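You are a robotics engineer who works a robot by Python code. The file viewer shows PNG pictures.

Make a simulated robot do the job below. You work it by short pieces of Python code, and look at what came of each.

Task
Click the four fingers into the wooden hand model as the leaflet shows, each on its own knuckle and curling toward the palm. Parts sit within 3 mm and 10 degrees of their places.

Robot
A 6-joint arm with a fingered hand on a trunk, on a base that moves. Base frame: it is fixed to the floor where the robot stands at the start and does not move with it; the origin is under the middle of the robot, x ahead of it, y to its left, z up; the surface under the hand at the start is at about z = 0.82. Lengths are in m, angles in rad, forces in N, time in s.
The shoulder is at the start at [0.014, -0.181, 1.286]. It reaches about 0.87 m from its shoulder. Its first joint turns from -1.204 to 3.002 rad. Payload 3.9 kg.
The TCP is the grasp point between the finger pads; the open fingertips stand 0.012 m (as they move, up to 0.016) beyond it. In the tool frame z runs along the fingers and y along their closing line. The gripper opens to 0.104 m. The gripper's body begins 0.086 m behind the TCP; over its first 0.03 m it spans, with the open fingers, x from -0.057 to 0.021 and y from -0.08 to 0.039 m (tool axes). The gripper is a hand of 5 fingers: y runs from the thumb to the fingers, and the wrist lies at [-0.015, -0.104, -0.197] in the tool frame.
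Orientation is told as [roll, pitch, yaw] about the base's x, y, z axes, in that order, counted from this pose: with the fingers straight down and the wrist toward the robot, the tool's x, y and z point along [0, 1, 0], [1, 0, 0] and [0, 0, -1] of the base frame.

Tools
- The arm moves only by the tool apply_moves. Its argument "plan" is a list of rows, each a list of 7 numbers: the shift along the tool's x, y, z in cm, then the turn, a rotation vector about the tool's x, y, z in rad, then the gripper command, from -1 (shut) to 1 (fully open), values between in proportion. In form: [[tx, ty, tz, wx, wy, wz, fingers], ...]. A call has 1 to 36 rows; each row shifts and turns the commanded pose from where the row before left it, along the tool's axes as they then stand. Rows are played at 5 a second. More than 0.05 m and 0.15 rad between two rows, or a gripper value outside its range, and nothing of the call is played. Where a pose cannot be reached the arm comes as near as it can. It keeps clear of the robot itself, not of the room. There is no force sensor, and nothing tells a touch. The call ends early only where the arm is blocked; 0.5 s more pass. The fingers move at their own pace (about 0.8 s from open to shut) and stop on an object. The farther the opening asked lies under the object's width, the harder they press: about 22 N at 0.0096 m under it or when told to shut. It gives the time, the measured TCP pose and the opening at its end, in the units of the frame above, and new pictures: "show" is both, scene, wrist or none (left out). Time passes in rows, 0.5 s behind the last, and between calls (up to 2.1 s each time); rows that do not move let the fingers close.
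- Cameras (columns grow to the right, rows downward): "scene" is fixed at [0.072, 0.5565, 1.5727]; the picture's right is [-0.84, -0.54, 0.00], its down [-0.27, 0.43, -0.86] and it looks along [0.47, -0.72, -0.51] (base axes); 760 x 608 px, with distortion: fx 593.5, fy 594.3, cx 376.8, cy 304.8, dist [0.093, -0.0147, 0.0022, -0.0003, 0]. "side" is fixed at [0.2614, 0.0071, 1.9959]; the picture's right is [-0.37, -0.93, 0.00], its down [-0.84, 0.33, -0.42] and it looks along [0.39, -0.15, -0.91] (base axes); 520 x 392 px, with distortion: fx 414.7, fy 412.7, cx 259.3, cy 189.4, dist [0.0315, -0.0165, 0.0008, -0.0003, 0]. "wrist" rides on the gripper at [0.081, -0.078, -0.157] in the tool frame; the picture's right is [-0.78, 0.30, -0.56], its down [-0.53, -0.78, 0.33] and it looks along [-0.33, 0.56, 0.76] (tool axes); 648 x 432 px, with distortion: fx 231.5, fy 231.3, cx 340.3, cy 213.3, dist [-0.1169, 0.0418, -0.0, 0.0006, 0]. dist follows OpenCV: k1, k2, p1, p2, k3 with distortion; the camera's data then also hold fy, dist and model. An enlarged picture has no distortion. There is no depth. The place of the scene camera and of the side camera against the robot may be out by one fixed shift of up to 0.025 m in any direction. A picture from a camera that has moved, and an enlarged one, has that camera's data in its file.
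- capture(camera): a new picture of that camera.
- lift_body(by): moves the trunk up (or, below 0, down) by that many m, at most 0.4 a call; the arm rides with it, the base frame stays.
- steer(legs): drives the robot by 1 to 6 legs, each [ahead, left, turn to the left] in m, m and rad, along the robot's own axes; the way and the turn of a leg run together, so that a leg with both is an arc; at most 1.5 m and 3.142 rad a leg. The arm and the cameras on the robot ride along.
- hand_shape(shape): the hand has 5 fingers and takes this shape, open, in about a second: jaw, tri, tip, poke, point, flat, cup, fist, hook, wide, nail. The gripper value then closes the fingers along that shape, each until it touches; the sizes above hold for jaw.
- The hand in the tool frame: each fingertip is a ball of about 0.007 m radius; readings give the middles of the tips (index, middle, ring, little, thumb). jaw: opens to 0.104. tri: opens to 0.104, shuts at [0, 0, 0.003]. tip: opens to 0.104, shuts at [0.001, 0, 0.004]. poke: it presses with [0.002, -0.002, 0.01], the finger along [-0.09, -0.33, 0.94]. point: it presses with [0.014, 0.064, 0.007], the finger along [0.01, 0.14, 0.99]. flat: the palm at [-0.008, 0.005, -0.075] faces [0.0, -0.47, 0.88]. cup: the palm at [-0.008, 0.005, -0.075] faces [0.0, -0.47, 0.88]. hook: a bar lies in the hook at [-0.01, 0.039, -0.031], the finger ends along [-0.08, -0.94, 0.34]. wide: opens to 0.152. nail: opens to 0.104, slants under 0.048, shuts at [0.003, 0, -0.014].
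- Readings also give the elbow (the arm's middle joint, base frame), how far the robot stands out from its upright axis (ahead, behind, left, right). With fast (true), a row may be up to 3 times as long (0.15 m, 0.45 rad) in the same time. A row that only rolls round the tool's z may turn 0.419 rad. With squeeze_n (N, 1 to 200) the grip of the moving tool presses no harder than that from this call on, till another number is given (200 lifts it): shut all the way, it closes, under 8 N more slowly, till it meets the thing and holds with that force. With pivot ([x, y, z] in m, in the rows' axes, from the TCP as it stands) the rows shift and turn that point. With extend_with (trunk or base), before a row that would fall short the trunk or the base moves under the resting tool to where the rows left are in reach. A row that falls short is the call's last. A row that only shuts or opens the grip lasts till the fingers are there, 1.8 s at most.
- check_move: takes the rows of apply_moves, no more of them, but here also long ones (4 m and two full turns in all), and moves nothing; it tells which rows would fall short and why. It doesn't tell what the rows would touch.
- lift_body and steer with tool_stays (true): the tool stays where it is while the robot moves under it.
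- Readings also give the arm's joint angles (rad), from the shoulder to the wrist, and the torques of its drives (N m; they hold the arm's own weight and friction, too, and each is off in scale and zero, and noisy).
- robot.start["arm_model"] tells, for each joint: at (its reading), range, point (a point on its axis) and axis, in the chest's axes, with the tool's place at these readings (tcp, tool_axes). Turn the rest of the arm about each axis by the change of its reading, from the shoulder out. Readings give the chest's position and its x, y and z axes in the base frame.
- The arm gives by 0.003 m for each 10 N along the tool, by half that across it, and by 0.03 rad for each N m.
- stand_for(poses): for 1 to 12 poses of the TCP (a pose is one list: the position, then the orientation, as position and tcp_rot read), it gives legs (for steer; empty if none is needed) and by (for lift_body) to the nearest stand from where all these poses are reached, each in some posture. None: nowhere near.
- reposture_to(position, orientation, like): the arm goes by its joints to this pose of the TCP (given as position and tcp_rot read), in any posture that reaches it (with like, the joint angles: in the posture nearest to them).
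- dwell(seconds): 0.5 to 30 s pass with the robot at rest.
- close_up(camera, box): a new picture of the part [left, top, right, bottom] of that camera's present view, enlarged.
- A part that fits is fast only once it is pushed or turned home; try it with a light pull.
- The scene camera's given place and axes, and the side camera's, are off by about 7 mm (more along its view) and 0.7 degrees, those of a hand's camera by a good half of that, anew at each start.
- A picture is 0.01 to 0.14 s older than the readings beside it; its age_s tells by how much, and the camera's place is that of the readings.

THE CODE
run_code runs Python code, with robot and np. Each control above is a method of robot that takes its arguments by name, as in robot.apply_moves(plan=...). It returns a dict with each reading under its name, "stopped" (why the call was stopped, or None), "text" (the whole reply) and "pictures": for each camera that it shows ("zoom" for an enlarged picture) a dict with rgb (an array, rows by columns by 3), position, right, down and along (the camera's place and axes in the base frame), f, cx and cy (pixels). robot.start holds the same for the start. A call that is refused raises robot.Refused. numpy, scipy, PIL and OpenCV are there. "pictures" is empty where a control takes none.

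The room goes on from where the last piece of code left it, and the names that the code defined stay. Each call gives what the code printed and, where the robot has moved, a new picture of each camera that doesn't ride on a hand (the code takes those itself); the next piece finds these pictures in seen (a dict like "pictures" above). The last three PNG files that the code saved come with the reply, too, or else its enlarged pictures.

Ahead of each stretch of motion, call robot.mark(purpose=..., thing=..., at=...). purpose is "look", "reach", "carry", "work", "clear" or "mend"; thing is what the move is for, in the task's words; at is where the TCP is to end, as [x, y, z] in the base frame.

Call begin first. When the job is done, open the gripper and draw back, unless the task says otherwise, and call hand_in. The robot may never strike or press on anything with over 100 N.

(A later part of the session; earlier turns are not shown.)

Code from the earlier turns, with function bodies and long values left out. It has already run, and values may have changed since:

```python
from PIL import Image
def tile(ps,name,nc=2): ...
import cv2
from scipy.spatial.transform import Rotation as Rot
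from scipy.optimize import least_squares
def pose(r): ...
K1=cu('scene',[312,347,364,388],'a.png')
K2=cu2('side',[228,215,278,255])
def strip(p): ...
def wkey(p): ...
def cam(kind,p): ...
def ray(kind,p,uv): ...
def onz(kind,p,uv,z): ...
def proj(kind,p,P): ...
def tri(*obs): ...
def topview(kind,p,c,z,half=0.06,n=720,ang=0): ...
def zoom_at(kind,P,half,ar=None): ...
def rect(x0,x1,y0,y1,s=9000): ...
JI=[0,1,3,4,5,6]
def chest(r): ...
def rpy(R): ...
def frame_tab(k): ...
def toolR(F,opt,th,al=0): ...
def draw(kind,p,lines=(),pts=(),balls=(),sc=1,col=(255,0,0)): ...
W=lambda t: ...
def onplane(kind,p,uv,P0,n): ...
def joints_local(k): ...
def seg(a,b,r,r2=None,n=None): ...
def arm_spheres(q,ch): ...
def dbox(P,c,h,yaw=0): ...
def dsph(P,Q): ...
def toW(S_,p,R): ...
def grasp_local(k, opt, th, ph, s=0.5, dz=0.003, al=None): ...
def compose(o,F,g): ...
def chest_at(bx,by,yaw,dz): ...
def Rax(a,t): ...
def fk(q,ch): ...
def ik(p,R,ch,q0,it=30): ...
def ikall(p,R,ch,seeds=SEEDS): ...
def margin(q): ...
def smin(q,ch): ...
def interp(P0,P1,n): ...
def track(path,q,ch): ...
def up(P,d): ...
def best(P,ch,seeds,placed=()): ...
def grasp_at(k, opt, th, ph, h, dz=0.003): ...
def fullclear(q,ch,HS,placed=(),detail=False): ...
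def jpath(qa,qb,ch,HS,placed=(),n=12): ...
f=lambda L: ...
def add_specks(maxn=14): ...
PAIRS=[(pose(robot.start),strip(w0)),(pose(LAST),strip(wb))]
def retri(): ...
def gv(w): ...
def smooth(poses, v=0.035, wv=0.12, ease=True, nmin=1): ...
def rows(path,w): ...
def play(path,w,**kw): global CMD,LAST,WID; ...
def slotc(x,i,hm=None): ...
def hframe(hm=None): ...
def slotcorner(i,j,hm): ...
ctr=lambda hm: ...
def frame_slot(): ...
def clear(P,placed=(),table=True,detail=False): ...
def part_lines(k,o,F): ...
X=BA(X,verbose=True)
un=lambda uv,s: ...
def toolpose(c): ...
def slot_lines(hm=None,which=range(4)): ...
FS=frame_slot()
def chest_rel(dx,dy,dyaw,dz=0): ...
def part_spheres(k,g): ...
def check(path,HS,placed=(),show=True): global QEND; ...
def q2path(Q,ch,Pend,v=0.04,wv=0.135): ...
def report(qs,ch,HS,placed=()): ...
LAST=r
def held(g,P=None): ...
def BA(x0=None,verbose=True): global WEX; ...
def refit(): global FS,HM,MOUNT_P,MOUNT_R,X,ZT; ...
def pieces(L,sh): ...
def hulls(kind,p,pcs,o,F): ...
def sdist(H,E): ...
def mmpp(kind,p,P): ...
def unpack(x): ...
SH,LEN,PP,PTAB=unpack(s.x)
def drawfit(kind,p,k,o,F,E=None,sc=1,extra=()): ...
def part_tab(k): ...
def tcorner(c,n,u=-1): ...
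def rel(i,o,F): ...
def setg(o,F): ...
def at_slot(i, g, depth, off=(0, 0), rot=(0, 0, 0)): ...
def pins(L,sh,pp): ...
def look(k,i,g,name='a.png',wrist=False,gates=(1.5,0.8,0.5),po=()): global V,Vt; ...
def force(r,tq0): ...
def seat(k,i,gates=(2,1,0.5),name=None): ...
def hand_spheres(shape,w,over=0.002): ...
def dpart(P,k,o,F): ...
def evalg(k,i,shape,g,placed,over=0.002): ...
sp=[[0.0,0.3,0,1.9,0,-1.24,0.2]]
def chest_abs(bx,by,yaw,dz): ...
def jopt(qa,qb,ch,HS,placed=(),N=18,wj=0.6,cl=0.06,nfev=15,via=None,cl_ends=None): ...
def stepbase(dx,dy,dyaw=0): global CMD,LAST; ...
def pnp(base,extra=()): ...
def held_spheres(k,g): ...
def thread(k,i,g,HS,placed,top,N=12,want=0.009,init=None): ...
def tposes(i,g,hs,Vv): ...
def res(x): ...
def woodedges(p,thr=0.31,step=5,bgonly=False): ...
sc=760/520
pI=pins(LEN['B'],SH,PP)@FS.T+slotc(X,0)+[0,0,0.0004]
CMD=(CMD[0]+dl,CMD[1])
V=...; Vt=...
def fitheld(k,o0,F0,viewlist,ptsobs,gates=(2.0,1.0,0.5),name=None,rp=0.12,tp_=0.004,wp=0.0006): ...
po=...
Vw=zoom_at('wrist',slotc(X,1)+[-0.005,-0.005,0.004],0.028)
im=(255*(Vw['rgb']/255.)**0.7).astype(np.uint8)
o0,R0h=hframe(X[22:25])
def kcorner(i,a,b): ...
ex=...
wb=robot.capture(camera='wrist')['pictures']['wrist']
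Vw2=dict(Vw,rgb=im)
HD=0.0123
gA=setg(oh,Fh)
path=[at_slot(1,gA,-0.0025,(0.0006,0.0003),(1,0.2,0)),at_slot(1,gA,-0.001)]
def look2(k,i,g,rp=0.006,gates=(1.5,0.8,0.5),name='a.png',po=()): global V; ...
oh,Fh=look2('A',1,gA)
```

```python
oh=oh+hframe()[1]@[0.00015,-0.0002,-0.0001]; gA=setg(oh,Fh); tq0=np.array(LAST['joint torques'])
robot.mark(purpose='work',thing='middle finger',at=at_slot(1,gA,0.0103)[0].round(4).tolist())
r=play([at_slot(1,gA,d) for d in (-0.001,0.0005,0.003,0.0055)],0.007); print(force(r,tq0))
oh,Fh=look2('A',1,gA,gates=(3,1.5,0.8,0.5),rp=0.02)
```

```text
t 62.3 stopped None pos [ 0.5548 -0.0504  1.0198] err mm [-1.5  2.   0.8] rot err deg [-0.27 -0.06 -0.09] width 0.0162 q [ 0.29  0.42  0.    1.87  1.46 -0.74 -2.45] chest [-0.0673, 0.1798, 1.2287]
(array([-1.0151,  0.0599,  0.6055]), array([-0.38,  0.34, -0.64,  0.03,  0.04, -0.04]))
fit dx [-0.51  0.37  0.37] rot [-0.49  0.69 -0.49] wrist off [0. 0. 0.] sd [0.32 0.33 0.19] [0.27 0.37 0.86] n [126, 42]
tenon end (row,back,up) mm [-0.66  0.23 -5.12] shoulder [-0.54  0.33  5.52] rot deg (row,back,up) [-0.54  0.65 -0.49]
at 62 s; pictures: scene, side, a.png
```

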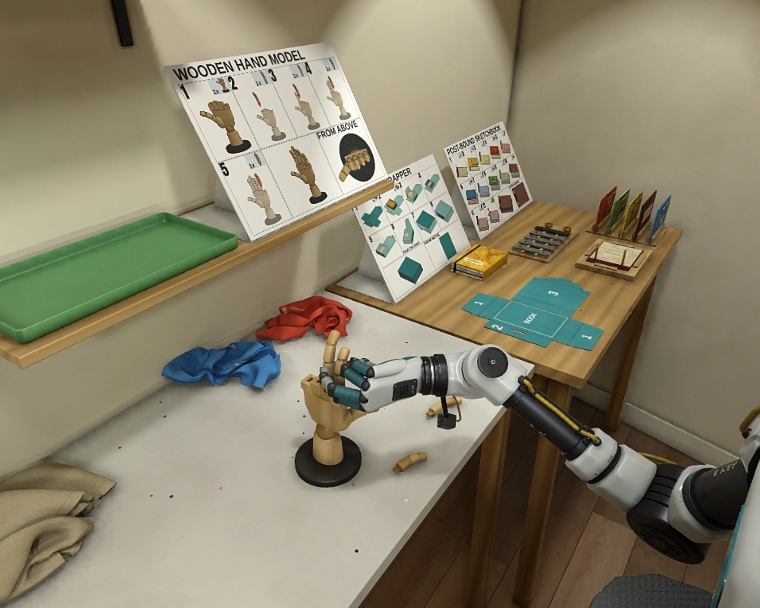

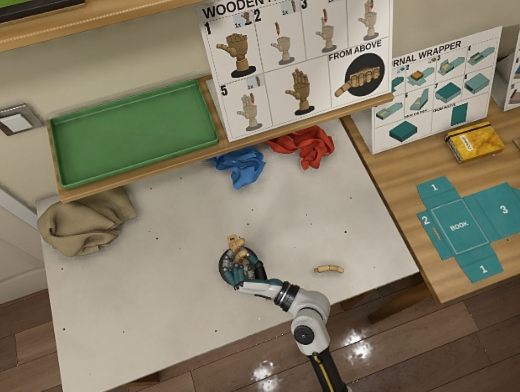

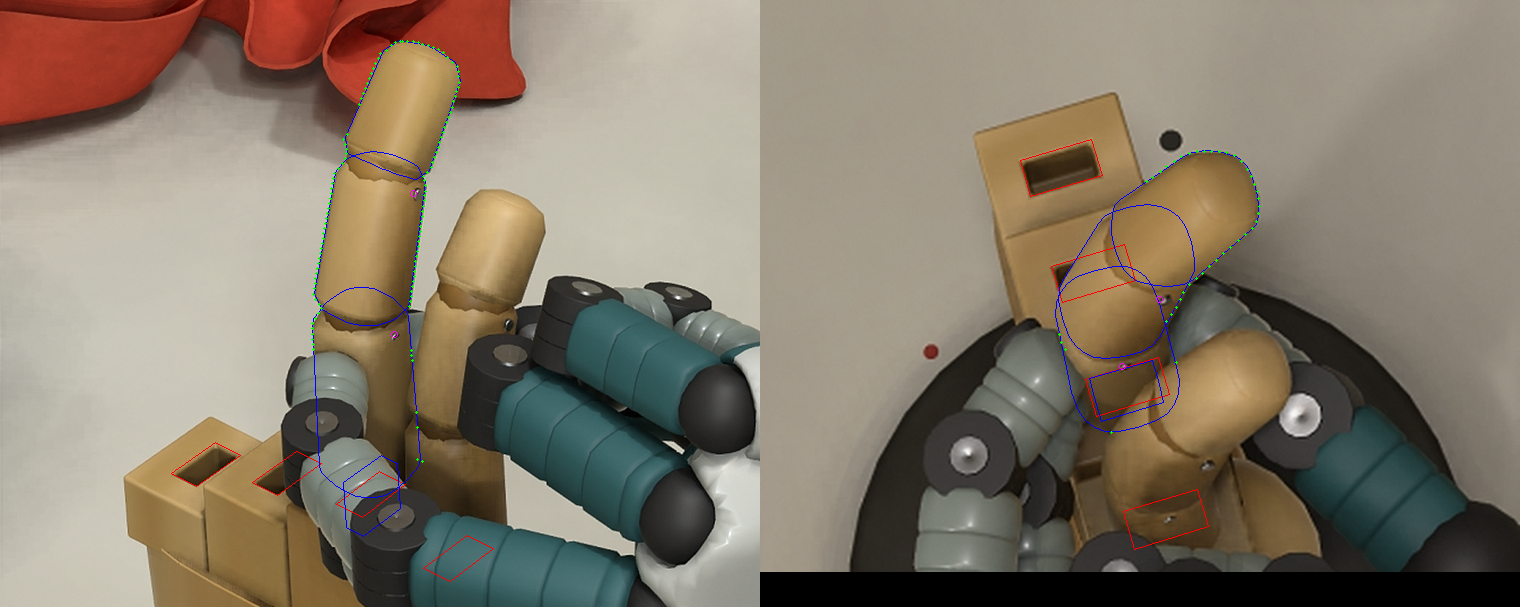

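```python
r=play([at_slot(1,gA,d) for d in (0.0085,0.0115,0.0145,0.017)],0.007); print(force(r,tq0),r['fingertips'])
seat('A',1,gates=(3,1.5,0.8,0.5),name='a.png'); Vp=zoom_at('scene',slotc(X,1)+[0,0,0.05],0.05)
```

```text
t 63.4 stopped None pos [ 0.5549 -0.0512  1.0132] err mm [-1.4  1.2  5.7] rot err deg [-0.03 -0.5  -0.19] width 0.0162 q [ 0.29  0.42  0.    1.85  1.49 -0.74 -2.5 ] chest [-0.0704, 0.1802, 1.2279]
(array([-0.0671, -0.9844, 10.4939]), array([-5.84,  0.67, -5.13, -0.26, -1.72,  0.17])) [[0.0077, 0.0139, 0.0027], [-0.0092, 0.0135, 0.0024], [-0.0252, -0.0039, -0.0661], [-0.0369, -0.0051, -0.0713], [-0.0001, -0.011, 0.0004]]
fit dx [-0.66  0.27  0.54] rot [ 0.39  1.5  -2.13] wrist off [ 0.  0. -0.] sd [0.29 0.24 0.19] [0.21 0.43 1.11] n [123, 56]
tenon end (row,back,up) mm [ -0.97   0.28 -10.11] shoulder [-0.68  0.22  0.54] rot deg (row,back,up) [ 0.28  1.52 -2.13]
at 63 s; pictures: scene, side, a.png
```

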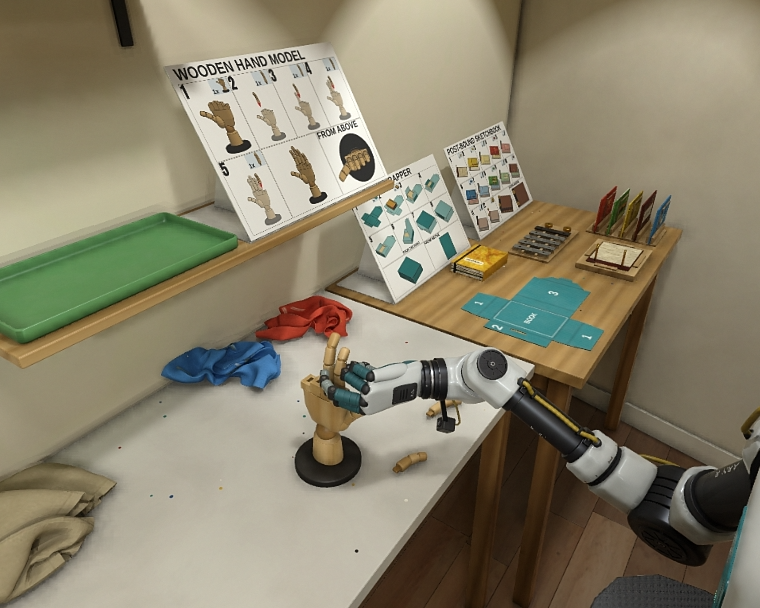

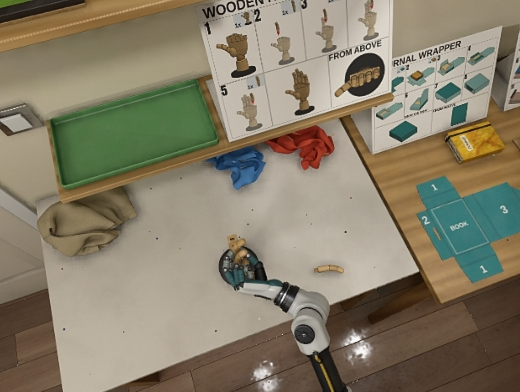

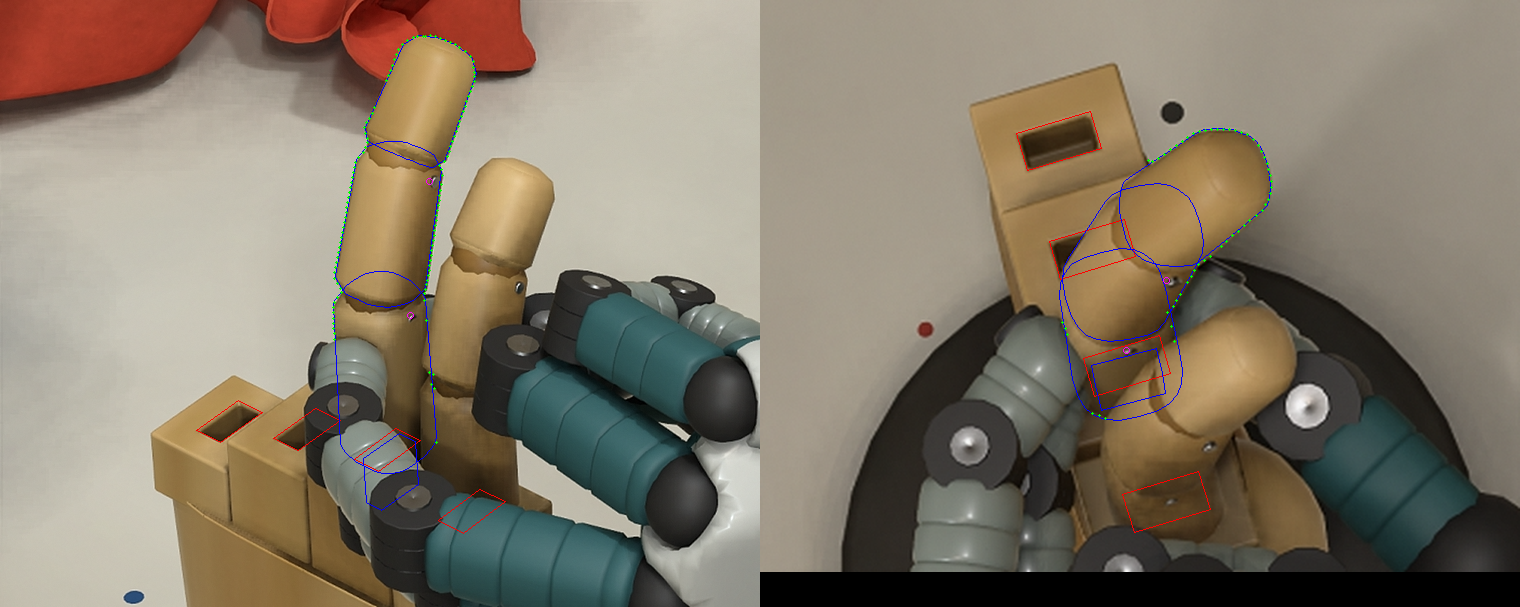

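```python
r=play([at_slot(1,gA,d) for d in (0.012,0.009,0.0072)],0.007); print(force(r,tq0),r['fingertips'])
seat('A',1,gates=(3,1.5,0.8,0.5)); Vp2=zoom_at('scene',slotc(X,1)+[0,0,0.05],0.05)
def shift(a,b,box):
    g=lambda p:cv2.cvtColor(p['rgb'],cv2.COLOR_RGB2GRAY).astype(np.float32)
    t=g(a)[box[1]:box[3],box[0]:box[2]]; m=cv2.matchTemplate(g(b),t,cv2.TM_CCOEFF_NORMED); _,mx,_,l=cv2.minMaxLoc(m); return l[0]-box[0],l[1]-box[1],round(mx,3)
def boxat(kind,p,P,h=40):
    u,v=proj(kind,p,P)[0]; return [int(max(0,u-h)),int(max(0,v-h)),int(u+h),int(v+h)]
JA=joints_local('A')@FS.T+slotc(X,1); JB=joints_local('B')@FS.T+slotc(X,0)
print('px shift: middle',shift(Vp,Vp2,boxat('scene',Vp,JA[2],55)),'index',shift(Vp,Vp2,boxat('scene',Vp,JB[3]-[0,0,0.006],45)),'mm/px',mmpp('scene',Vp,JA[2]))
tile([Vp,Vp2],'a.png')
```

```text
t 64.3 stopped None pos [ 0.555  -0.0509  1.0159] err mm [-1.3  1.5 -1.4] rot err deg [-0.23  0.35 -0.16] width 0.0161 q [ 0.29  0.42  0.    1.87  1.46 -0.74 -2.46] chest [-0.0679, 0.1798, 1.2287]
(array([ 3.8176,  1.2133, -6.0174]), array([ 2.56,  0.25,  2.96,  0.27,  0.79, -0.14])) [[0.0095, 0.0157, 0.0026], [-0.0092, 0.0135, 0.0024], [-0.0252, -0.0039, -0.0661], [-0.0369, -0.0051, -0.0713], [0.0008, -0.0112, 0.0008]]
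fit dx [-0.65  0.39  0.59] rot [ 0.52  1.48 -1.9 ] wrist off [ 0. -0. -0.] sd [0.31 0.23 0.19] [0.2  0.45 1.11] n [121, 57]
tenon end (row,back,up) mm [ -0.96   0.42 -10.05] shoulder [-0.68  0.34  0.59] rot deg (row,back,up) [ 0.41  1.51 -1.9 ]
px shift: middle (0, 0, 0.995) index (0, 0, 0.997) mm/px 0.16636167453154374
at 64 s; pictures: scene, side, a.png
```

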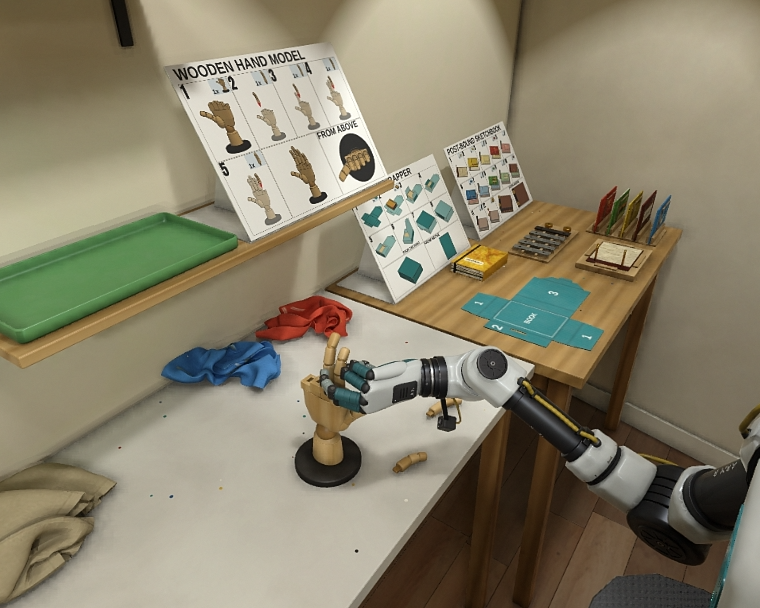

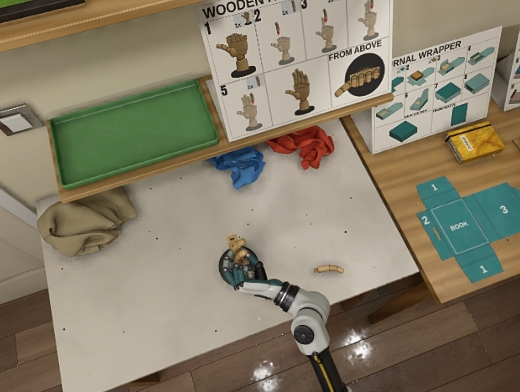

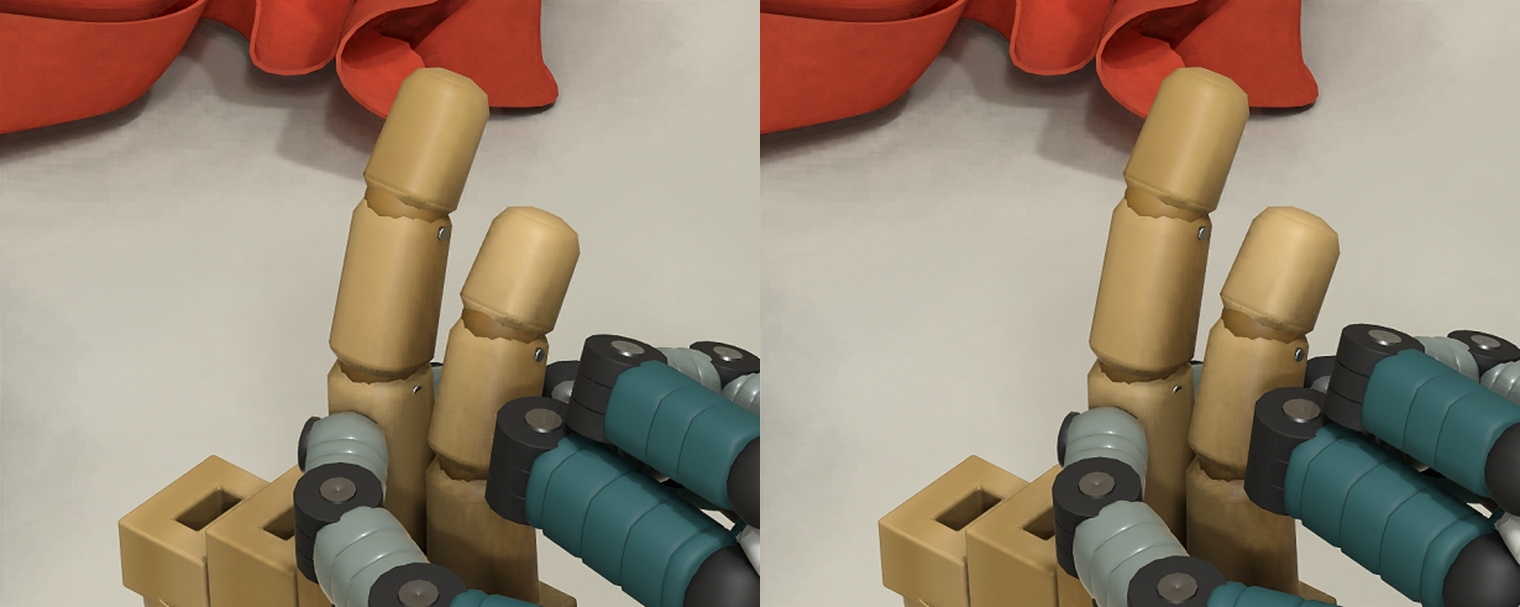

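```python
PL=[('B',0),('A',1)]; Rh=hframe()[1]
for th in (2,5,8):
    for ph in (-4,-2,0,2):
        print(th,ph,evalg('D',2,'jaw',grasp_at('D',2,np.radians(th),np.radians(ph),0.0415,0.0002),PL))
N0=at_slot(1,gA,0.0101)
back=[up(N0,Rh@[-0.012,0,0.002]),up(N0,Rh@[-0.036,0,0.008]),up(N0,Rh@[-0.062,-0.002,0.018]),up(N0,Rh@[-0.072,-0.004,0.024])]
c=check([N0]+back,hand_spheres('tri',0.04),PL); cm=robot.check_move(plan=rows([N0]+back,0.04))['text']; print(cm)
print(clear(toW(hand_spheres('jaw',0.104,0),*back[-1]),PL,detail=True))
if c>2.5 and cm.startswith('every row'):
    robot.mark(purpose='clear',thing='middle finger',at=back[-1][0].round(4).tolist())
    r=play([N0,N0,N0]+back,[0.007,0.025]+[0.04]*5)
    seat('A',1,name='a.png')
```

```text
2 -4 {'knuck': [21.9, 32.4], 'thumb': [26.9, 38.8], 'f0': [10.0, 9.3], 'f1': [-0.2, 4.4], 'tab': 0.4}
2 -2 {'knuck': [21.7, 32.4], 'thumb': [27.6, 39.5], 'f0': [11.2, 8.0], 'f1': [0.5, 3.7], 'tab': 1.1}
2 0 {'knuck': [21.5, 32.4], 'thumb': [28.5, 40.5], 'f0': [9.9, 6.6], 'f1': [1.1, 3.1], 'tab': 1.1}
2 2 {'knuck': [21.4, 32.5], 'thumb': [29.6, 41.5], 'f0': [8.5, 5.2], 'f1': [1.7, 2.4], 'tab': 0.4}
5 -4 {'knuck': [23.4, 34.2], 'thumb': [31.6, 43.5], 'f0': [9.9, 9.3], 'f1': [0.8, 4.4], 'tab': 0.4}
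5 -2 {'knuck': [23.3, 34.2], 'thumb': [32.3, 44.2], 'f0': [11.2, 7.9], 'f1': [1.5, 3.7], 'tab': 1.1}
5 0 {'knuck': [23.2, 34.2], 'thumb': [33.0, 44.7], 'f0': [9.9, 6.5], 'f1': [2.2, 3.1], 'tab': 0.6}
5 2 {'knuck': [23.1, 34.2], 'thumb': [33.6, 45.4], 'f0': [8.5, 5.2], 'f1': [2.8, 2.4], 'tab': -0.2}
8 -4 {'knuck': [24.3, 35.7], 'thumb': [36.1, 47.7], 'f0': [9.9, 8.6], 'f1': [1.6, 4.4], 'tab': 0.4}
8 -2 {'knuck': [24.4, 35.8], 'thumb': [36.4, 48.1], 'f0': [11.2, 7.2], 'f1': [2.2, 3.8], 'tab': 0.7}
8 0 {'knuck': [24.5, 35.9], 'thumb': [36.9, 48.7], 'f0': [9.9, 5.8], 'f1': [2.8, 3.1], 'tab': -0.0}
8 2 {'knuck': [24.6, 36.0], 'thumb': [37.5, 49.3], 'f0': [8.6, 4.4], 'f1': [3.5, 2.5], 'tab': -0.7}
5 rows; clear [('knuck', 8.5), ('f0', 9.9), ('f0', 13.9), ('f0', 31.5), ('f0', 40.0)] margin 0.37 smin 0.038 qend [ 0.06  0.63  0.    2.15  1.49 -0.56 -2.3 ]
every row is in reach
fingertips at the last pose, as now bent (base frame): [[0.486, -0.035, 1.031], [0.485, -0.036, 1.049], [0.416, -0.056, 1.06], [0.41, -0.057, 1.071], [0.485, -0.061, 1.039]]
{'table': np.float64(0.11122748230933213), 'shelf': np.float64(0.2756251243568729), 'knuck': np.float64(0.0665258466808079), 'stand': np.float64(0.1367561025972071), 'thumb': np.float64(0.0602850620936521), 'f0': np.float64(0.05350241198242668), 'f1': np.float64(0.0724846861726133)}
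t 67.0 stopped None pos [ 0.482  -0.0493  1.0398] err mm [-2.2  1.8  1.4] rot err deg [-0.33 -0.   -0.09] width 0.0403 q [ 0.06  0.61  0.    2.17  1.43 -0.58 -2.26] chest [-0.0693, 0.1797, 1.2284]
fit dx [0.06 0.12 0.61] rot [ 0.32  0.5  -0.13] wrist off [-0. -0. -0.] sd [0.4  0.51 0.27] [0.37 0.37 0.93] n [144, 46]
tenon end (row,back,up) mm [ -0.05   0.17 -10.04] shoulder [0.05 0.12 0.61] rot deg (row,back,up) [ 0.28  0.53 -0.13]
at 67 s; pictures: scene, side, a.png
```

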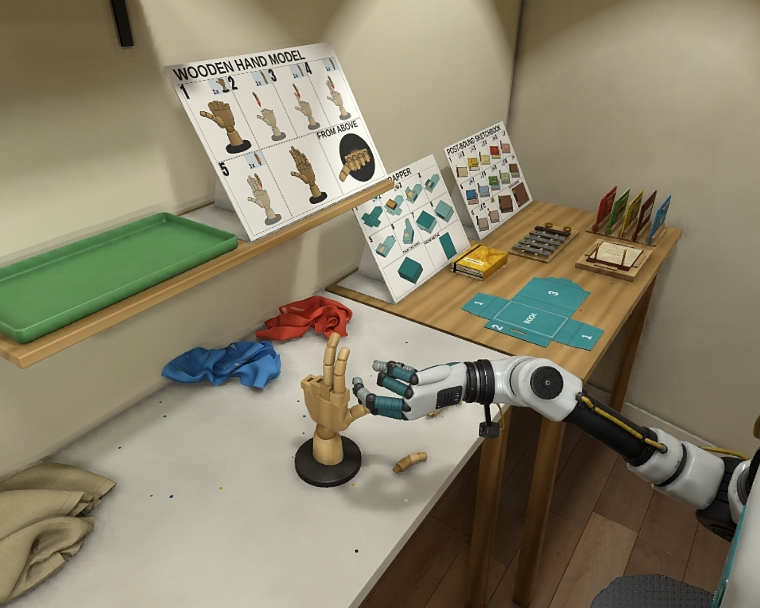

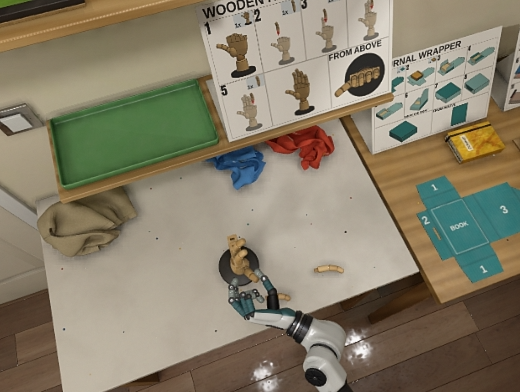

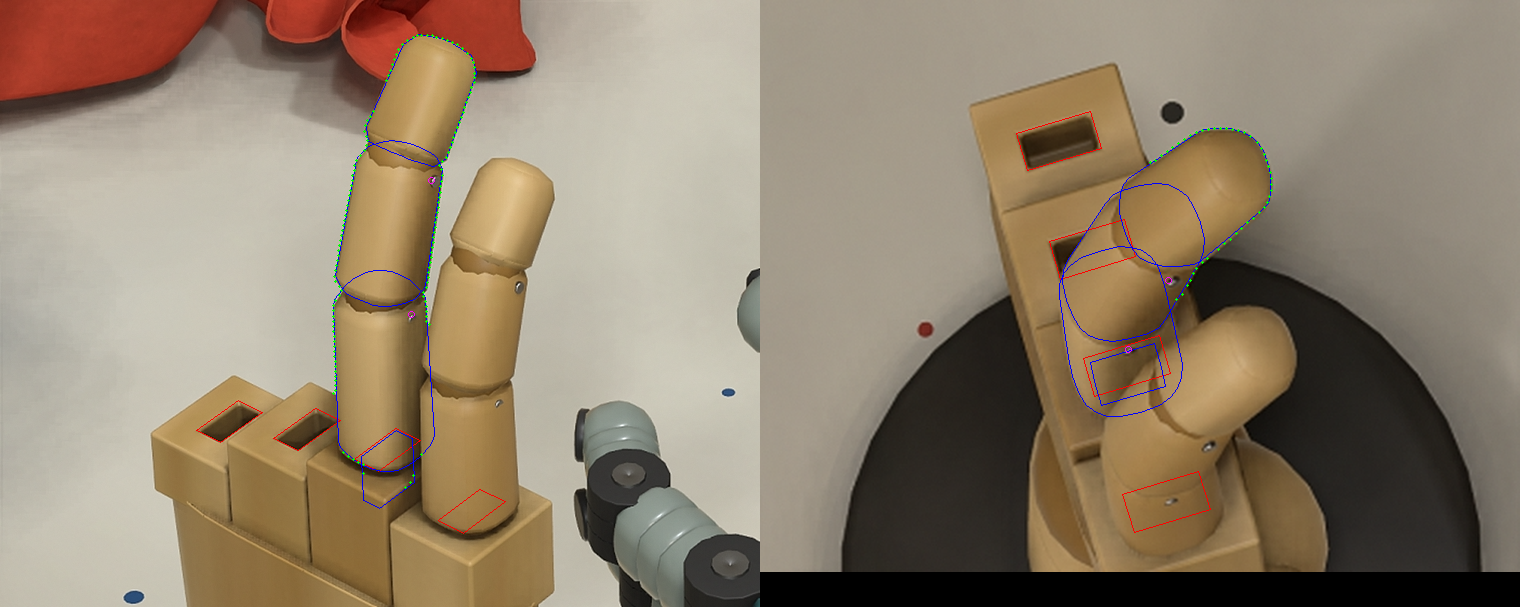

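```python
gD=grasp_at('D',2,np.radians(6),np.radians(-0.5),0.0415,0.0002); PD=compose(*PTAB['D'],gD); QD=compose(slotc(X,2),FS,gD)
zd=zoom_at('side',PD[0],0.05); o_,F_=fitheld('D',*PTAB['D'],[('side',zd,None)],[],gates=(3,1,0.5),tp_=0.001,rp=0.02)
HD_=up(PD,[0,0,0.04]); ch=chest(LAST); qa=ik(*CMD,ch,LAST['joint angles'])[0]; qb=ik(*HD_,ch,sp[0]); print(qb)
HSj=hand_spheres('jaw',0.07,0)
Q=jopt(qa,qb[0],ch,HSj,PL,cl=0.05,N=14); pth,qs=q2path(Q,ch,HD_); m=report(qs,ch,HSj,PL)
cm=robot.check_move(plan=rows(pth+[PD],0.04))['text']; print(cm)
if m>0.03 and cm.startswith('every row'):
    robot.mark(purpose='reach',thing='ring finger',at=PD[0].round(4).tolist())
    r=robot.hand_shape(shape='jaw'); LAST=r; print(r['position'],r['fingertips'])
    r=play(pth,np.linspace(0.09,0.032,len(pth))); print(r['fingertips'])
    wb=add_specks(); PAIRS.append((pose(LAST),strip(wb))); tp=pnp(wb)
    ftn=np.array(LAST['fingertips']); balls=[(CMD[0]+CMD[1]@t,0.007) for t in ftn]
    zs=zoom_at('scene',CMD[0]+[0,0,-0.015],0.06); zw=zoom_at('wrist',CMD[0]+[0,0,-0.02],0.06)
    tile([draw(kk,p,part_lines('D',*PTAB['D']),balls=balls,sc=760/p['rgb'].shape[1]) for kk,p in (('scene',zs),('wrist',zw))],'a.png')
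```

```text
fit dx [0.03 0.01 0.26] rot [-0.83  0.16 -0.21] wrist off [-0.  0.  0.] sd [0.19 0.26 0.98] [1.03 0.98 0.26] n [142]
(array([ 0.3495,  0.5988,  0.    ,  1.5964,  0.4159, -1.2308,  0.4769]), np.float64(1.4384698287658388e-07))
[ 0.05  0.68  2.16  1.45 -0.55 -2.17] [ 0.479 -0.06   1.037] f0 50 -0.65
[ 0.02  0.77  2.19  1.38 -0.52 -1.94] [ 0.471 -0.077  1.036] f0 51 -0.55
[-0.    0.85  2.21  1.31 -0.49 -1.7 ] [ 0.465 -0.092  1.034] f0 51 -0.47
[-0.02  0.92  2.21  1.24 -0.48 -1.48] [ 0.462 -0.108  1.032] f0 50 -0.43
[-0.02  0.96  2.2   1.17 -0.48 -1.28] [ 0.462 -0.125  1.029] f0 49 -0.41
[-0.02  0.98  2.17  1.12 -0.49 -1.11] [ 0.463 -0.142  1.022] thumb 51 -0.42
[-0.02  0.98  2.15  1.07 -0.51 -0.95] [ 0.465 -0.157  1.014] thumb 53 -0.45
[-0.01  0.97  2.12  1.01 -0.54 -0.81] [ 0.466 -0.172  1.004] thumb 60 -0.49
[ 0.01  0.95  2.08  0.97 -0.58 -0.68] [ 0.467 -0.185  0.994] thumb 69 -0.55
[ 0.02  0.93  2.05  0.92 -0.62 -0.55] [ 0.468 -0.199  0.983] thumb 80 -0.62
[ 0.05  0.9   2.02  0.87 -0.67 -0.43] [ 0.469 -0.212  0.972] thumb 93 -0.71
[ 0.07  0.87  1.98  0.82 -0.72 -0.32] [ 0.47  -0.224  0.961] thumb 106 -0.81
[ 0.1   0.84  1.94  0.77 -0.78 -0.22] [ 0.47  -0.235  0.95 ] table 105 -0.92
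[ 0.12  0.81  1.9   0.73 -0.83 -0.11] [ 0.471 -0.246  0.939] table 95 -1.04
[ 0.16  0.77  1.86  0.68 -0.89 -0.02] [ 0.472 -0.256  0.928] table 85 -1.18
[ 0.19  0.74  1.81  0.63 -0.95  0.08] [ 0.472 -0.265  0.917] table 76 -1.32
[ 0.22  0.71  1.77  0.59 -1.01  0.17] [ 0.472 -0.274  0.907] table 67 -1.46
[ 0.26  0.68  1.72  0.54 -1.07  0.26] [ 0.471 -0.282  0.896] table 59 -1.61
[ 0.29  0.65  1.67  0.49 -1.14  0.34] [ 0.47  -0.288  0.886] table 51 -1.76
[ 0.33  0.62  1.62  0.44 -1.2   0.43] [ 0.468 -0.293  0.877] table 44 -1.91
[ 0.35  0.6   1.6   0.42 -1.23  0.48] [ 0.467 -0.296  0.871] table 41 -1.99
every row is in reach
fingertips at the last pose, as now bent (base frame): [[0.495, -0.299, 0.833], [0.487, -0.314, 0.829], [0.444, -0.319, 0.885], [0.437, -0.329, 0.89], [0.442, -0.282, 0.829]]
[0.4821, -0.0495, 1.0398] [[0.0059, 0.0568, 0.0026], [-0.011, 0.0581, 0.004], [-0.0276, 0.0539, 0.0023], [-0.0433, 0.0463, -0.014], [-0.0003, -0.0588, 0.0019]]
t 72.7 stopped None pos [ 0.4666 -0.2954  0.8735] err mm [-0.8  0.4  2. ] rot err deg [-0.15 -0.24 -0.16] width 0.0307 q [ 0.34  0.6   0.    1.62  0.4  -1.24  0.49] chest [-0.0687, 0.1794, 1.2285]
[[0.007, 0.0215, 0.0043], [-0.0103, 0.023, 0.004], [-0.0263, 0.0239, -0.0004], [-0.043, 0.0256, -0.0125], [0.0003, -0.0199, 0.002]]
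9 [('w1', [0.7, 0.4]), ('y0', [0.5, 0.3]), ('r1', [0.6, 0.5]), ('b1', [0.6, 0.4]), ('g1', [0.6, 0.5]), ('k2', [0.6, 0.7]), ('y1', [0.5, 0.6]), ('b2', [0.5, 0.8]), ('g2', [0.6, 0.9])]
extra [ 0.6375  0.245   0.3496  1.9689  0.735  -0.5224] tool-CMD mm [-0.6   1.37  1.82] [-0.1  -0.21 -0.14]
at 73 s; pictures: scene, side, a.png
```

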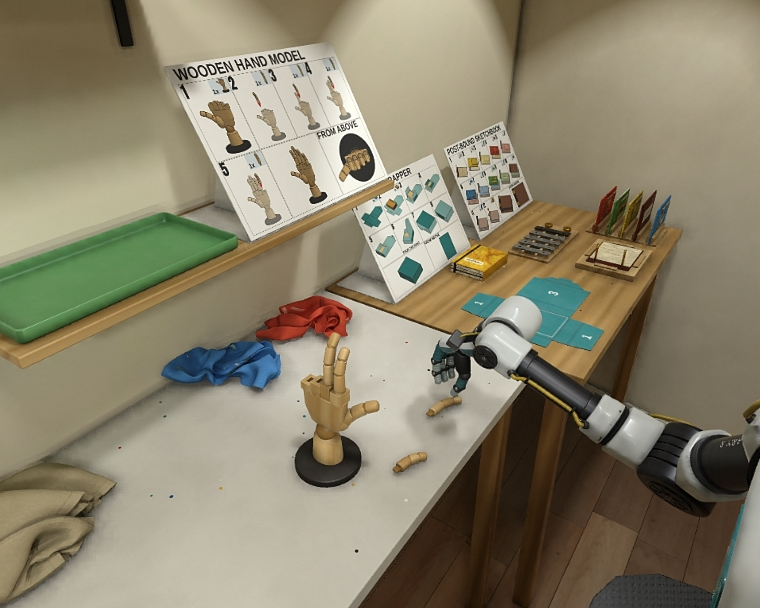

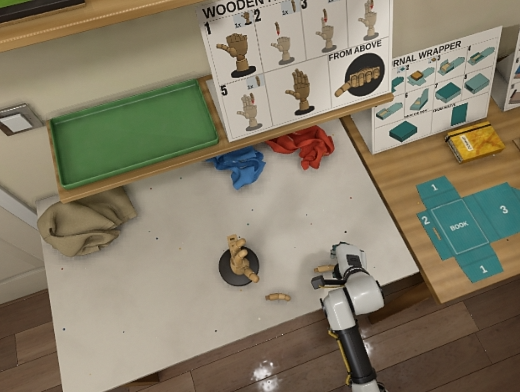

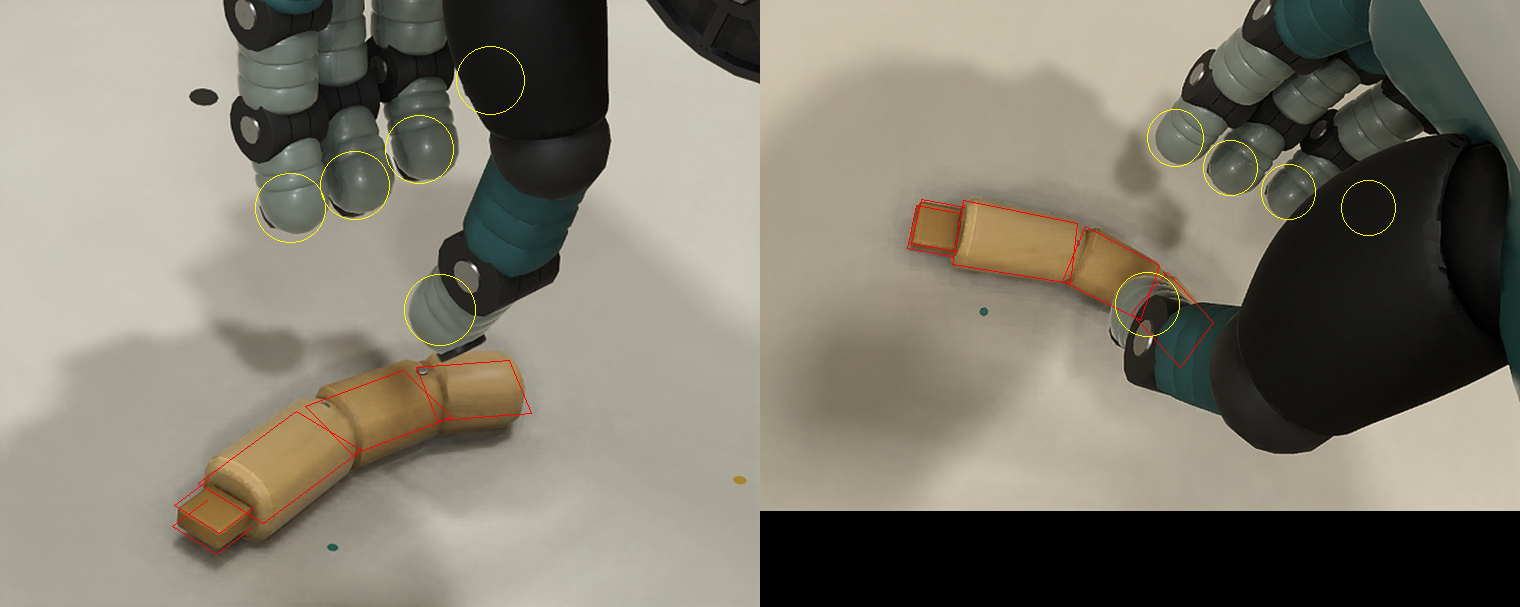

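```python
CMD=(CMD[0]+[-0.0007,0.0009,0.0018],CMD[1]); tq0=np.array(LAST['joint torques'])
path=[up(PD,[0,0,0.024]),up(PD,[0,0,0.009]),up(PD,[0,0,0.002]),PD,PD,PD,PD]
robot.mark(purpose='reach',thing='ring finger',at=PD[0].round(4).tolist())
r=play(path,[0.032]*4+[0.022,0.014,0.007]); print(r['fingertips'],force(r,tq0))
wb=add_specks(); PAIRS.append((pose(LAST),strip(wb))); tp=pnp(wb)
zs=zoom_at('scene',CMD[0]+[0,0.01,0.005],0.045); zw=zoom_at('wrist',CMD[0]+[0,0.01,0],0.045)
oh,Fh=fitheld('D',*PTAB['D'],[('scene',zs,None),('wrist',zw,None)],[],gates=(3,2,1,0.5),name='a.png')
gD=setg(oh,Fh); print(gD[0],np.degrees(Rot.from_matrix(gD[1].T@grasp_at('D',2,np.radians(6),np.radians(-0.5),0.0415,0.0002)[1]).as_rotvec()))
```

```text
t 75.3 stopped None pos [ 0.4676 -0.2954  0.8314] err mm [ 0.2  0.4 -0.1] rot err deg [-0.07 -0.09 -0.04] width 0.0172 q [ 0.32  0.55  0.    1.53  0.37 -1.14  0.46] chest [-0.0687, 0.1797, 1.2285]
[[0.007, 0.0154, 0.0038], [-0.0111, 0.0161, 0.0028], [-0.0286, 0.0119, 0.0008], [-0.0429, 0.0144, -0.0128], [0.0006, -0.01, 0.0014]] (array([ 0.7865, -0.2058,  2.2951]), array([-1.63,  0.04, -1.01,  0.22, -0.42,  0.02]))
7 [('w1', [0.5, 0.5]), ('y0', [0.0, -0.5]), ('r1', [0.6, 0.5]), ('b1', [0.7, 0.6]), ('g1', [0.5, -0.1]), ('k2', [0.9, 0.5]), ('y1', [1.0, 0.9])]
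extra [-0.0407  0.7735  1.0081  0.4726  1.5584  0.4344] tool-CMD mm [0.48 0.95 0.95] [-0.06 -0.15  0.01]
fit dx [1.58 0.1  1.02] rot [0.82 0.51 2.15] wrist off [ 0.2  -0.1   0.11] sd [0.34 0.65 0.64] [0.79 1.8  0.48] n [92, 85]
[ 0.0416  0.0062 -0.0032] [ 1.0888  0.5711 -2.0145]
at 75 s; pictures: scene, side, a.png
```

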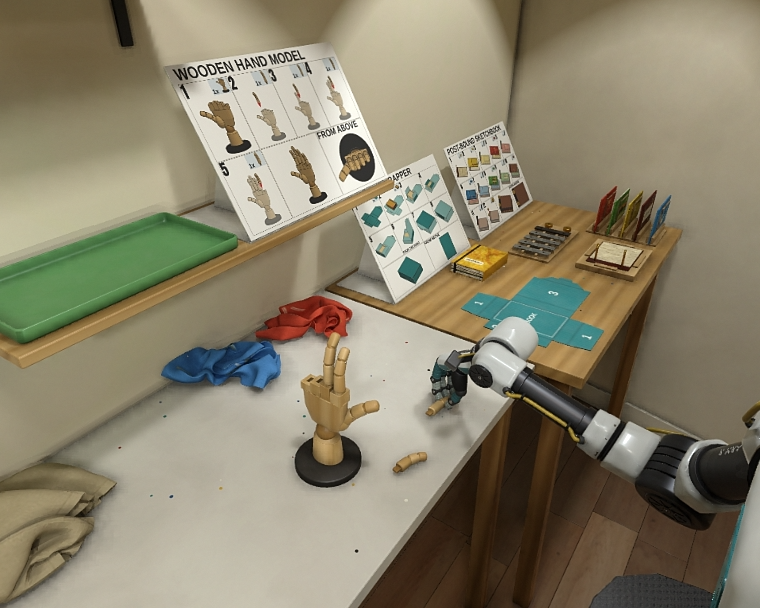

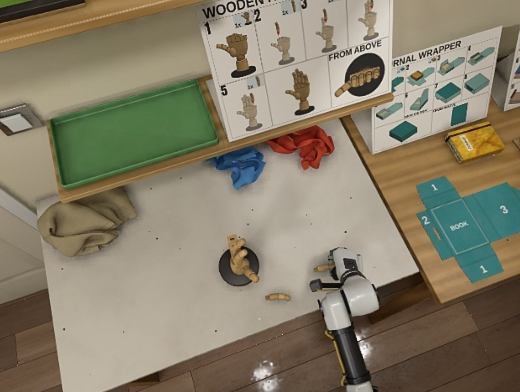

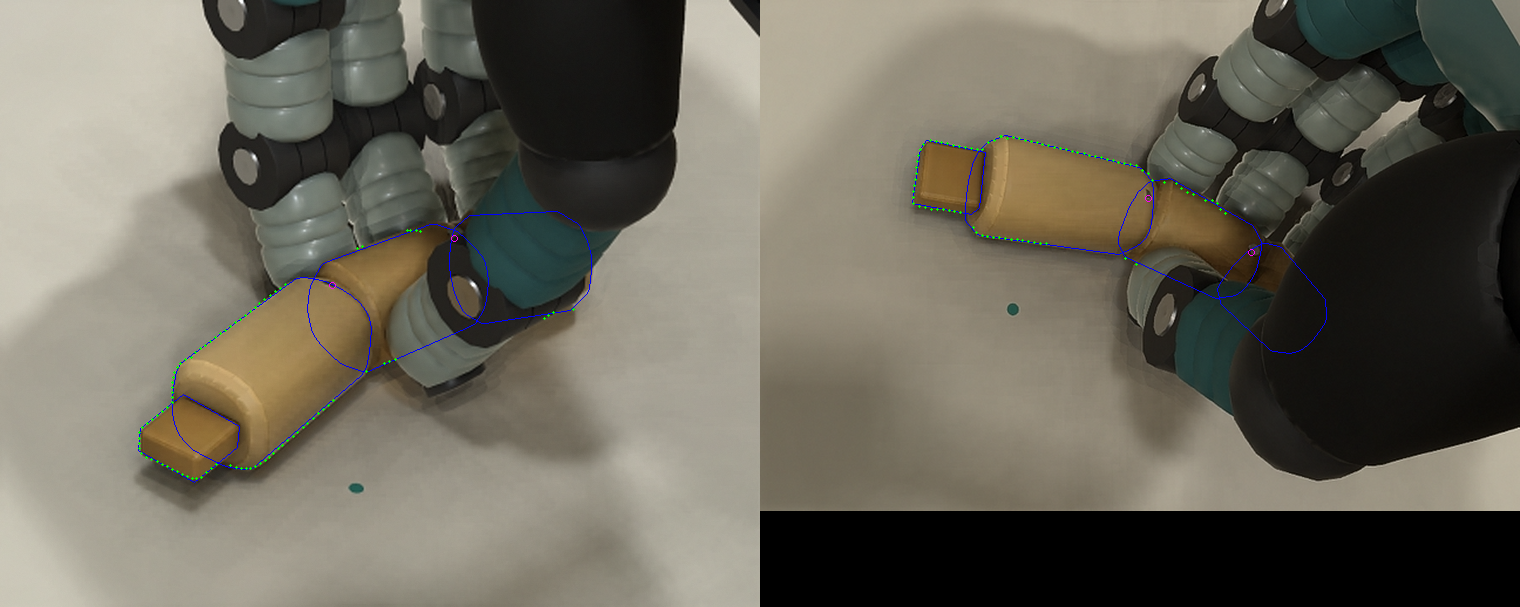

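```python
def hand_from_tips(ft):
    ft=np.array(ft); S_=[]
    for tip,xm,ym,mz,bul in zip(ft[:4],(0.012,-0.009,-0.029,-0.048),(0.0285,0.0285,0.0285,0.022),(-0.078,-0.076,-0.078,-0.083),(0,0.008,0.004,0)):
        x,hh,tz=tip; f=(hh-0.0125)/0.046
        dip=[x+(xm-x)*.2,hh+0.0088*(1-f)-0.005*f+bul*0.5,tz-0.0148+bul*0.6]; pip=[x+(xm-x)*.5,0.0295*(1-f)+0.0455*f+bul,tz-0.0385 if tz>-0.008 else tz-0.03]
        S_+=[seg(tip,dip,0.0068,0.0075),seg(dip,pip,0.0075,0.008),seg(pip,[xm,ym,mz],0.008,0.0095)]
    h=-ft[4][1]; f=(h-0.0125)/0.046
    ip=[0.001,-h-0.0105*(1-f)+0.007*f,-0.018]; mc=[0.004,-0.033*(1-f)-0.042*f,-0.051]
    S_+=[seg(ft[4],ip,0.007,0.009),seg(ip,mc,0.009,0.011),seg(mc,[0.006,-0.0275,-0.075],0.012,0.016),seg([0.006,-0.0275,-0.075],[0.006,-0.026,-0.09],0.016)]
    for x in (0.01,-0.008,-0.026,-0.044): S_.append(seg([x,0.018,-0.085],[x*0.75-0.003,-0.04,-0.115],0.0135,0.016))
    S_.append(seg([-0.012,-0.058,-0.135],[-0.0115,-0.104,-0.197],0.036,0.04))
    S_+=[np.array([[0.084,-0.083,-0.169,0.022]]),seg([0.07,-0.08,-0.165],[0.02,-0.075,-0.157],0.009)]
    return np.vstack(S_)
HSD=hand_from_tips(LAST['fingertips'])
for d in (0,0.005,0.0103): print({k:round(float(v)*1000,1) for k,v in clear(toW(HSD,*at_slot(2,gD,d)),PL,detail=True).items()})
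hsD,VD=thread('D',2,gD,HSD,PL,0.07); TD=tposes(2,gD,hsD,VD); HSDh=np.vstack([HSD,held_spheres('D',gD)])
ch=chest(LAST); qg=ik(*CMD,ch,LAST['joint angles'])[0]; qT=ik(*TD[-1],ch,[0.35,0.5,0,1.85,1.8,-0.55,-2.3]); print(qT)
L1=[up(CMD,[0,0,0.008]),up(CMD,[0,0.002,0.028])]; ql=track(L1,qg,ch)
Q=jopt(ql[-1],qT[0],ch,HSDh,PL,cl=0.045,N=16,via=[np.array([0.25,0.9,0,2.1,1.0,-0.7,-1.0]),np.array([0.4,0.7,0,2.0,1.6,-0.6,-1.9])]); pth,qs=q2path(Q,ch,TD[-1]); m=report(qs,ch,HSDh,PL)
cm=robot.check_move(plan=rows(L1+pth,0.007))['text']; print(cm,len(pth))
qq=track(TD[::-1]+[at_slot(2,gD,0.017)],qT[0],ch); print(qq and [(q[JI].round(2).tolist(),round(float(smin(q,ch)),3)) for q in qq[::3]+qq[-1:]])
```

```text
{'table': 108.5, 'shelf': 176.9, 'knuck': 33.5, 'stand': 106.3, 'thumb': 43.1, 'f0': 9.6, 'f1': 4.5}
{'table': 103.5, 'shelf': 178.6, 'knuck': 29.0, 'stand': 101.4, 'thumb': 38.3, 'f0': 10.9, 'f1': 2.9}
{'table': 98.2, 'shelf': 180.6, 'knuck': 24.3, 'stand': 96.2, 'thumb': 33.1, 'f0': 10.1, 'f1': 0.1}
1.5 [0. 0. 0. 0. 0.] [8.9 4.2 4.3 8.1]
4.6 [1.  0.1 1.  0.7 0.1] [8.  4.7 5.4 9.3]
8.8 [2.1 0.1 2.1 1.5 0.3] [ 6.8  5.3  6.8 11.8]
13.6 [ 3.3 -0.   3.6  2.3  0.5] [ 6.4  6.4  8.3 15.4]
18.8 [ 4.7 -0.6  5.5  3.2  1. ] [ 7.7  7.2 10.  19.9]
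24.4 [ 5.9 -1.9  8.1  3.9  1.7] [10.8  8.1 11.4 24.8]
30.3 [ 6.7 -3.1 10.4  4.2  2.3] [14.1  8.4 12.9 30. ]
36.4 [ 7.3 -3.9 12.3  4.4  2.8] [17.4  8.9 13.5 35.5]
42.8 [ 7.6 -3.9 13.5  4.3  2.9] [19.8  9.  13.8 41.2]
49.3 [ 7.7 -3.2 14.   4.1  2.7] [21.9  9.1 13.8 47.2]
56.0 [ 7.7 -2.6 14.3  4.   2.6] [25.  11.  14.3 53.5]
62.9 [ 7.7 -2.2 14.6  3.9  2.5] [29.1 14.5 14.6 60. ]
70.0 [ 7.7 -1.9 14.8  3.8  2.5] [33.9 19.2 15.8 66.8]
(array([ 0.459 ,  0.4614,  0.    ,  1.8256,  1.5011, -0.6021, -1.7524]), np.float64(1.1406871031010384e-06))
[ 0.33  0.59  1.6   0.43 -1.17  0.42] [ 0.473 -0.291  0.867] table 35 -1.97
[ 0.33  0.61  1.63  0.48 -1.12  0.32] [ 0.482 -0.285  0.881] table 49 -1.88
[ 0.32  0.63  1.65  0.54 -1.06  0.22] [ 0.492 -0.279  0.896] table 62 -1.78
[ 0.32  0.64  1.68  0.59 -1.    0.12] [ 0.5   -0.272  0.911] table 76 -1.69
[ 0.32  0.66  1.7   0.65 -0.95  0.01] [ 0.509 -0.264  0.927] table 89 -1.6
[ 0.32  0.67  1.72  0.71 -0.89 -0.1 ] [ 0.517 -0.255  0.942] table 103 -1.52
[ 0.32  0.68  1.74  0.78 -0.84 -0.22] [ 0.526 -0.246  0.959] table 116 -1.45
[ 0.33  0.68  1.75  0.85 -0.78 -0.35] [ 0.534 -0.236  0.975] thumb 111 -1.38
[ 0.34  0.68  1.76  0.92 -0.74 -0.49] [ 0.543 -0.226  0.992] thumb 105 -1.33
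[ 0.35  0.68  1.77  0.99 -0.69 -0.64] [ 0.552 -0.214  1.009] thumb 101 -1.28
[ 0.37  0.67  1.78  1.06 -0.66 -0.8 ] [ 0.561 -0.202  1.026] f1 90 -1.24
[ 0.39  0.65  1.78  1.14 -0.63 -0.96] [ 0.57  -0.188  1.044] f1 75 -1.22
[ 0.42  0.62  1.78  1.22 -0.6  -1.14] [ 0.579 -0.173  1.061] f1 61 -1.2
[ 0.44  0.59  1.78  1.3  -0.59 -1.31] [ 0.587 -0.155  1.078] f1 47 -1.19
[ 0.46  0.55  1.79  1.38 -0.58 -1.5 ] [ 0.592 -0.129  1.092] f1 34 -1.2
[ 0.46  0.49  1.81  1.46 -0.59 -1.68] [ 0.592 -0.094  1.102] f1 17 -1.22
[ 0.46  0.46  1.83  1.5  -0.6  -1.75] [ 0.589 -0.074  1.11 ] f1 16 -1.22
every row is in reach
fingertips at the last pose, as now bent (base frame): [[0.591, -0.057, 1.112], [0.593, -0.066, 1.127], [0.592, -0.079, 1.139], [0.582, -0.086, 1.154], [0.589, -0.081, 1.103]] 17
[([0.46, 0.46, 1.83, 1.5, -0.6, -1.75], 0.042), ([0.44, 0.46, 1.8, 1.56, -0.6, -1.84], 0.041), ([0.42, 0.45, 1.79, 1.53, -0.63, -1.89], 0.044), ([0.39, 0.39, 1.83, 1.39, -0.66, -1.93], 0.047), ([0.36, 0.38, 1.84, 1.39, -0.65, -2.03], 0.047), ([0.34, 0.38, 1.81, 1.45, -0.64, -2.11], 0.045)]
at 75 s; pictures: scene, side
```

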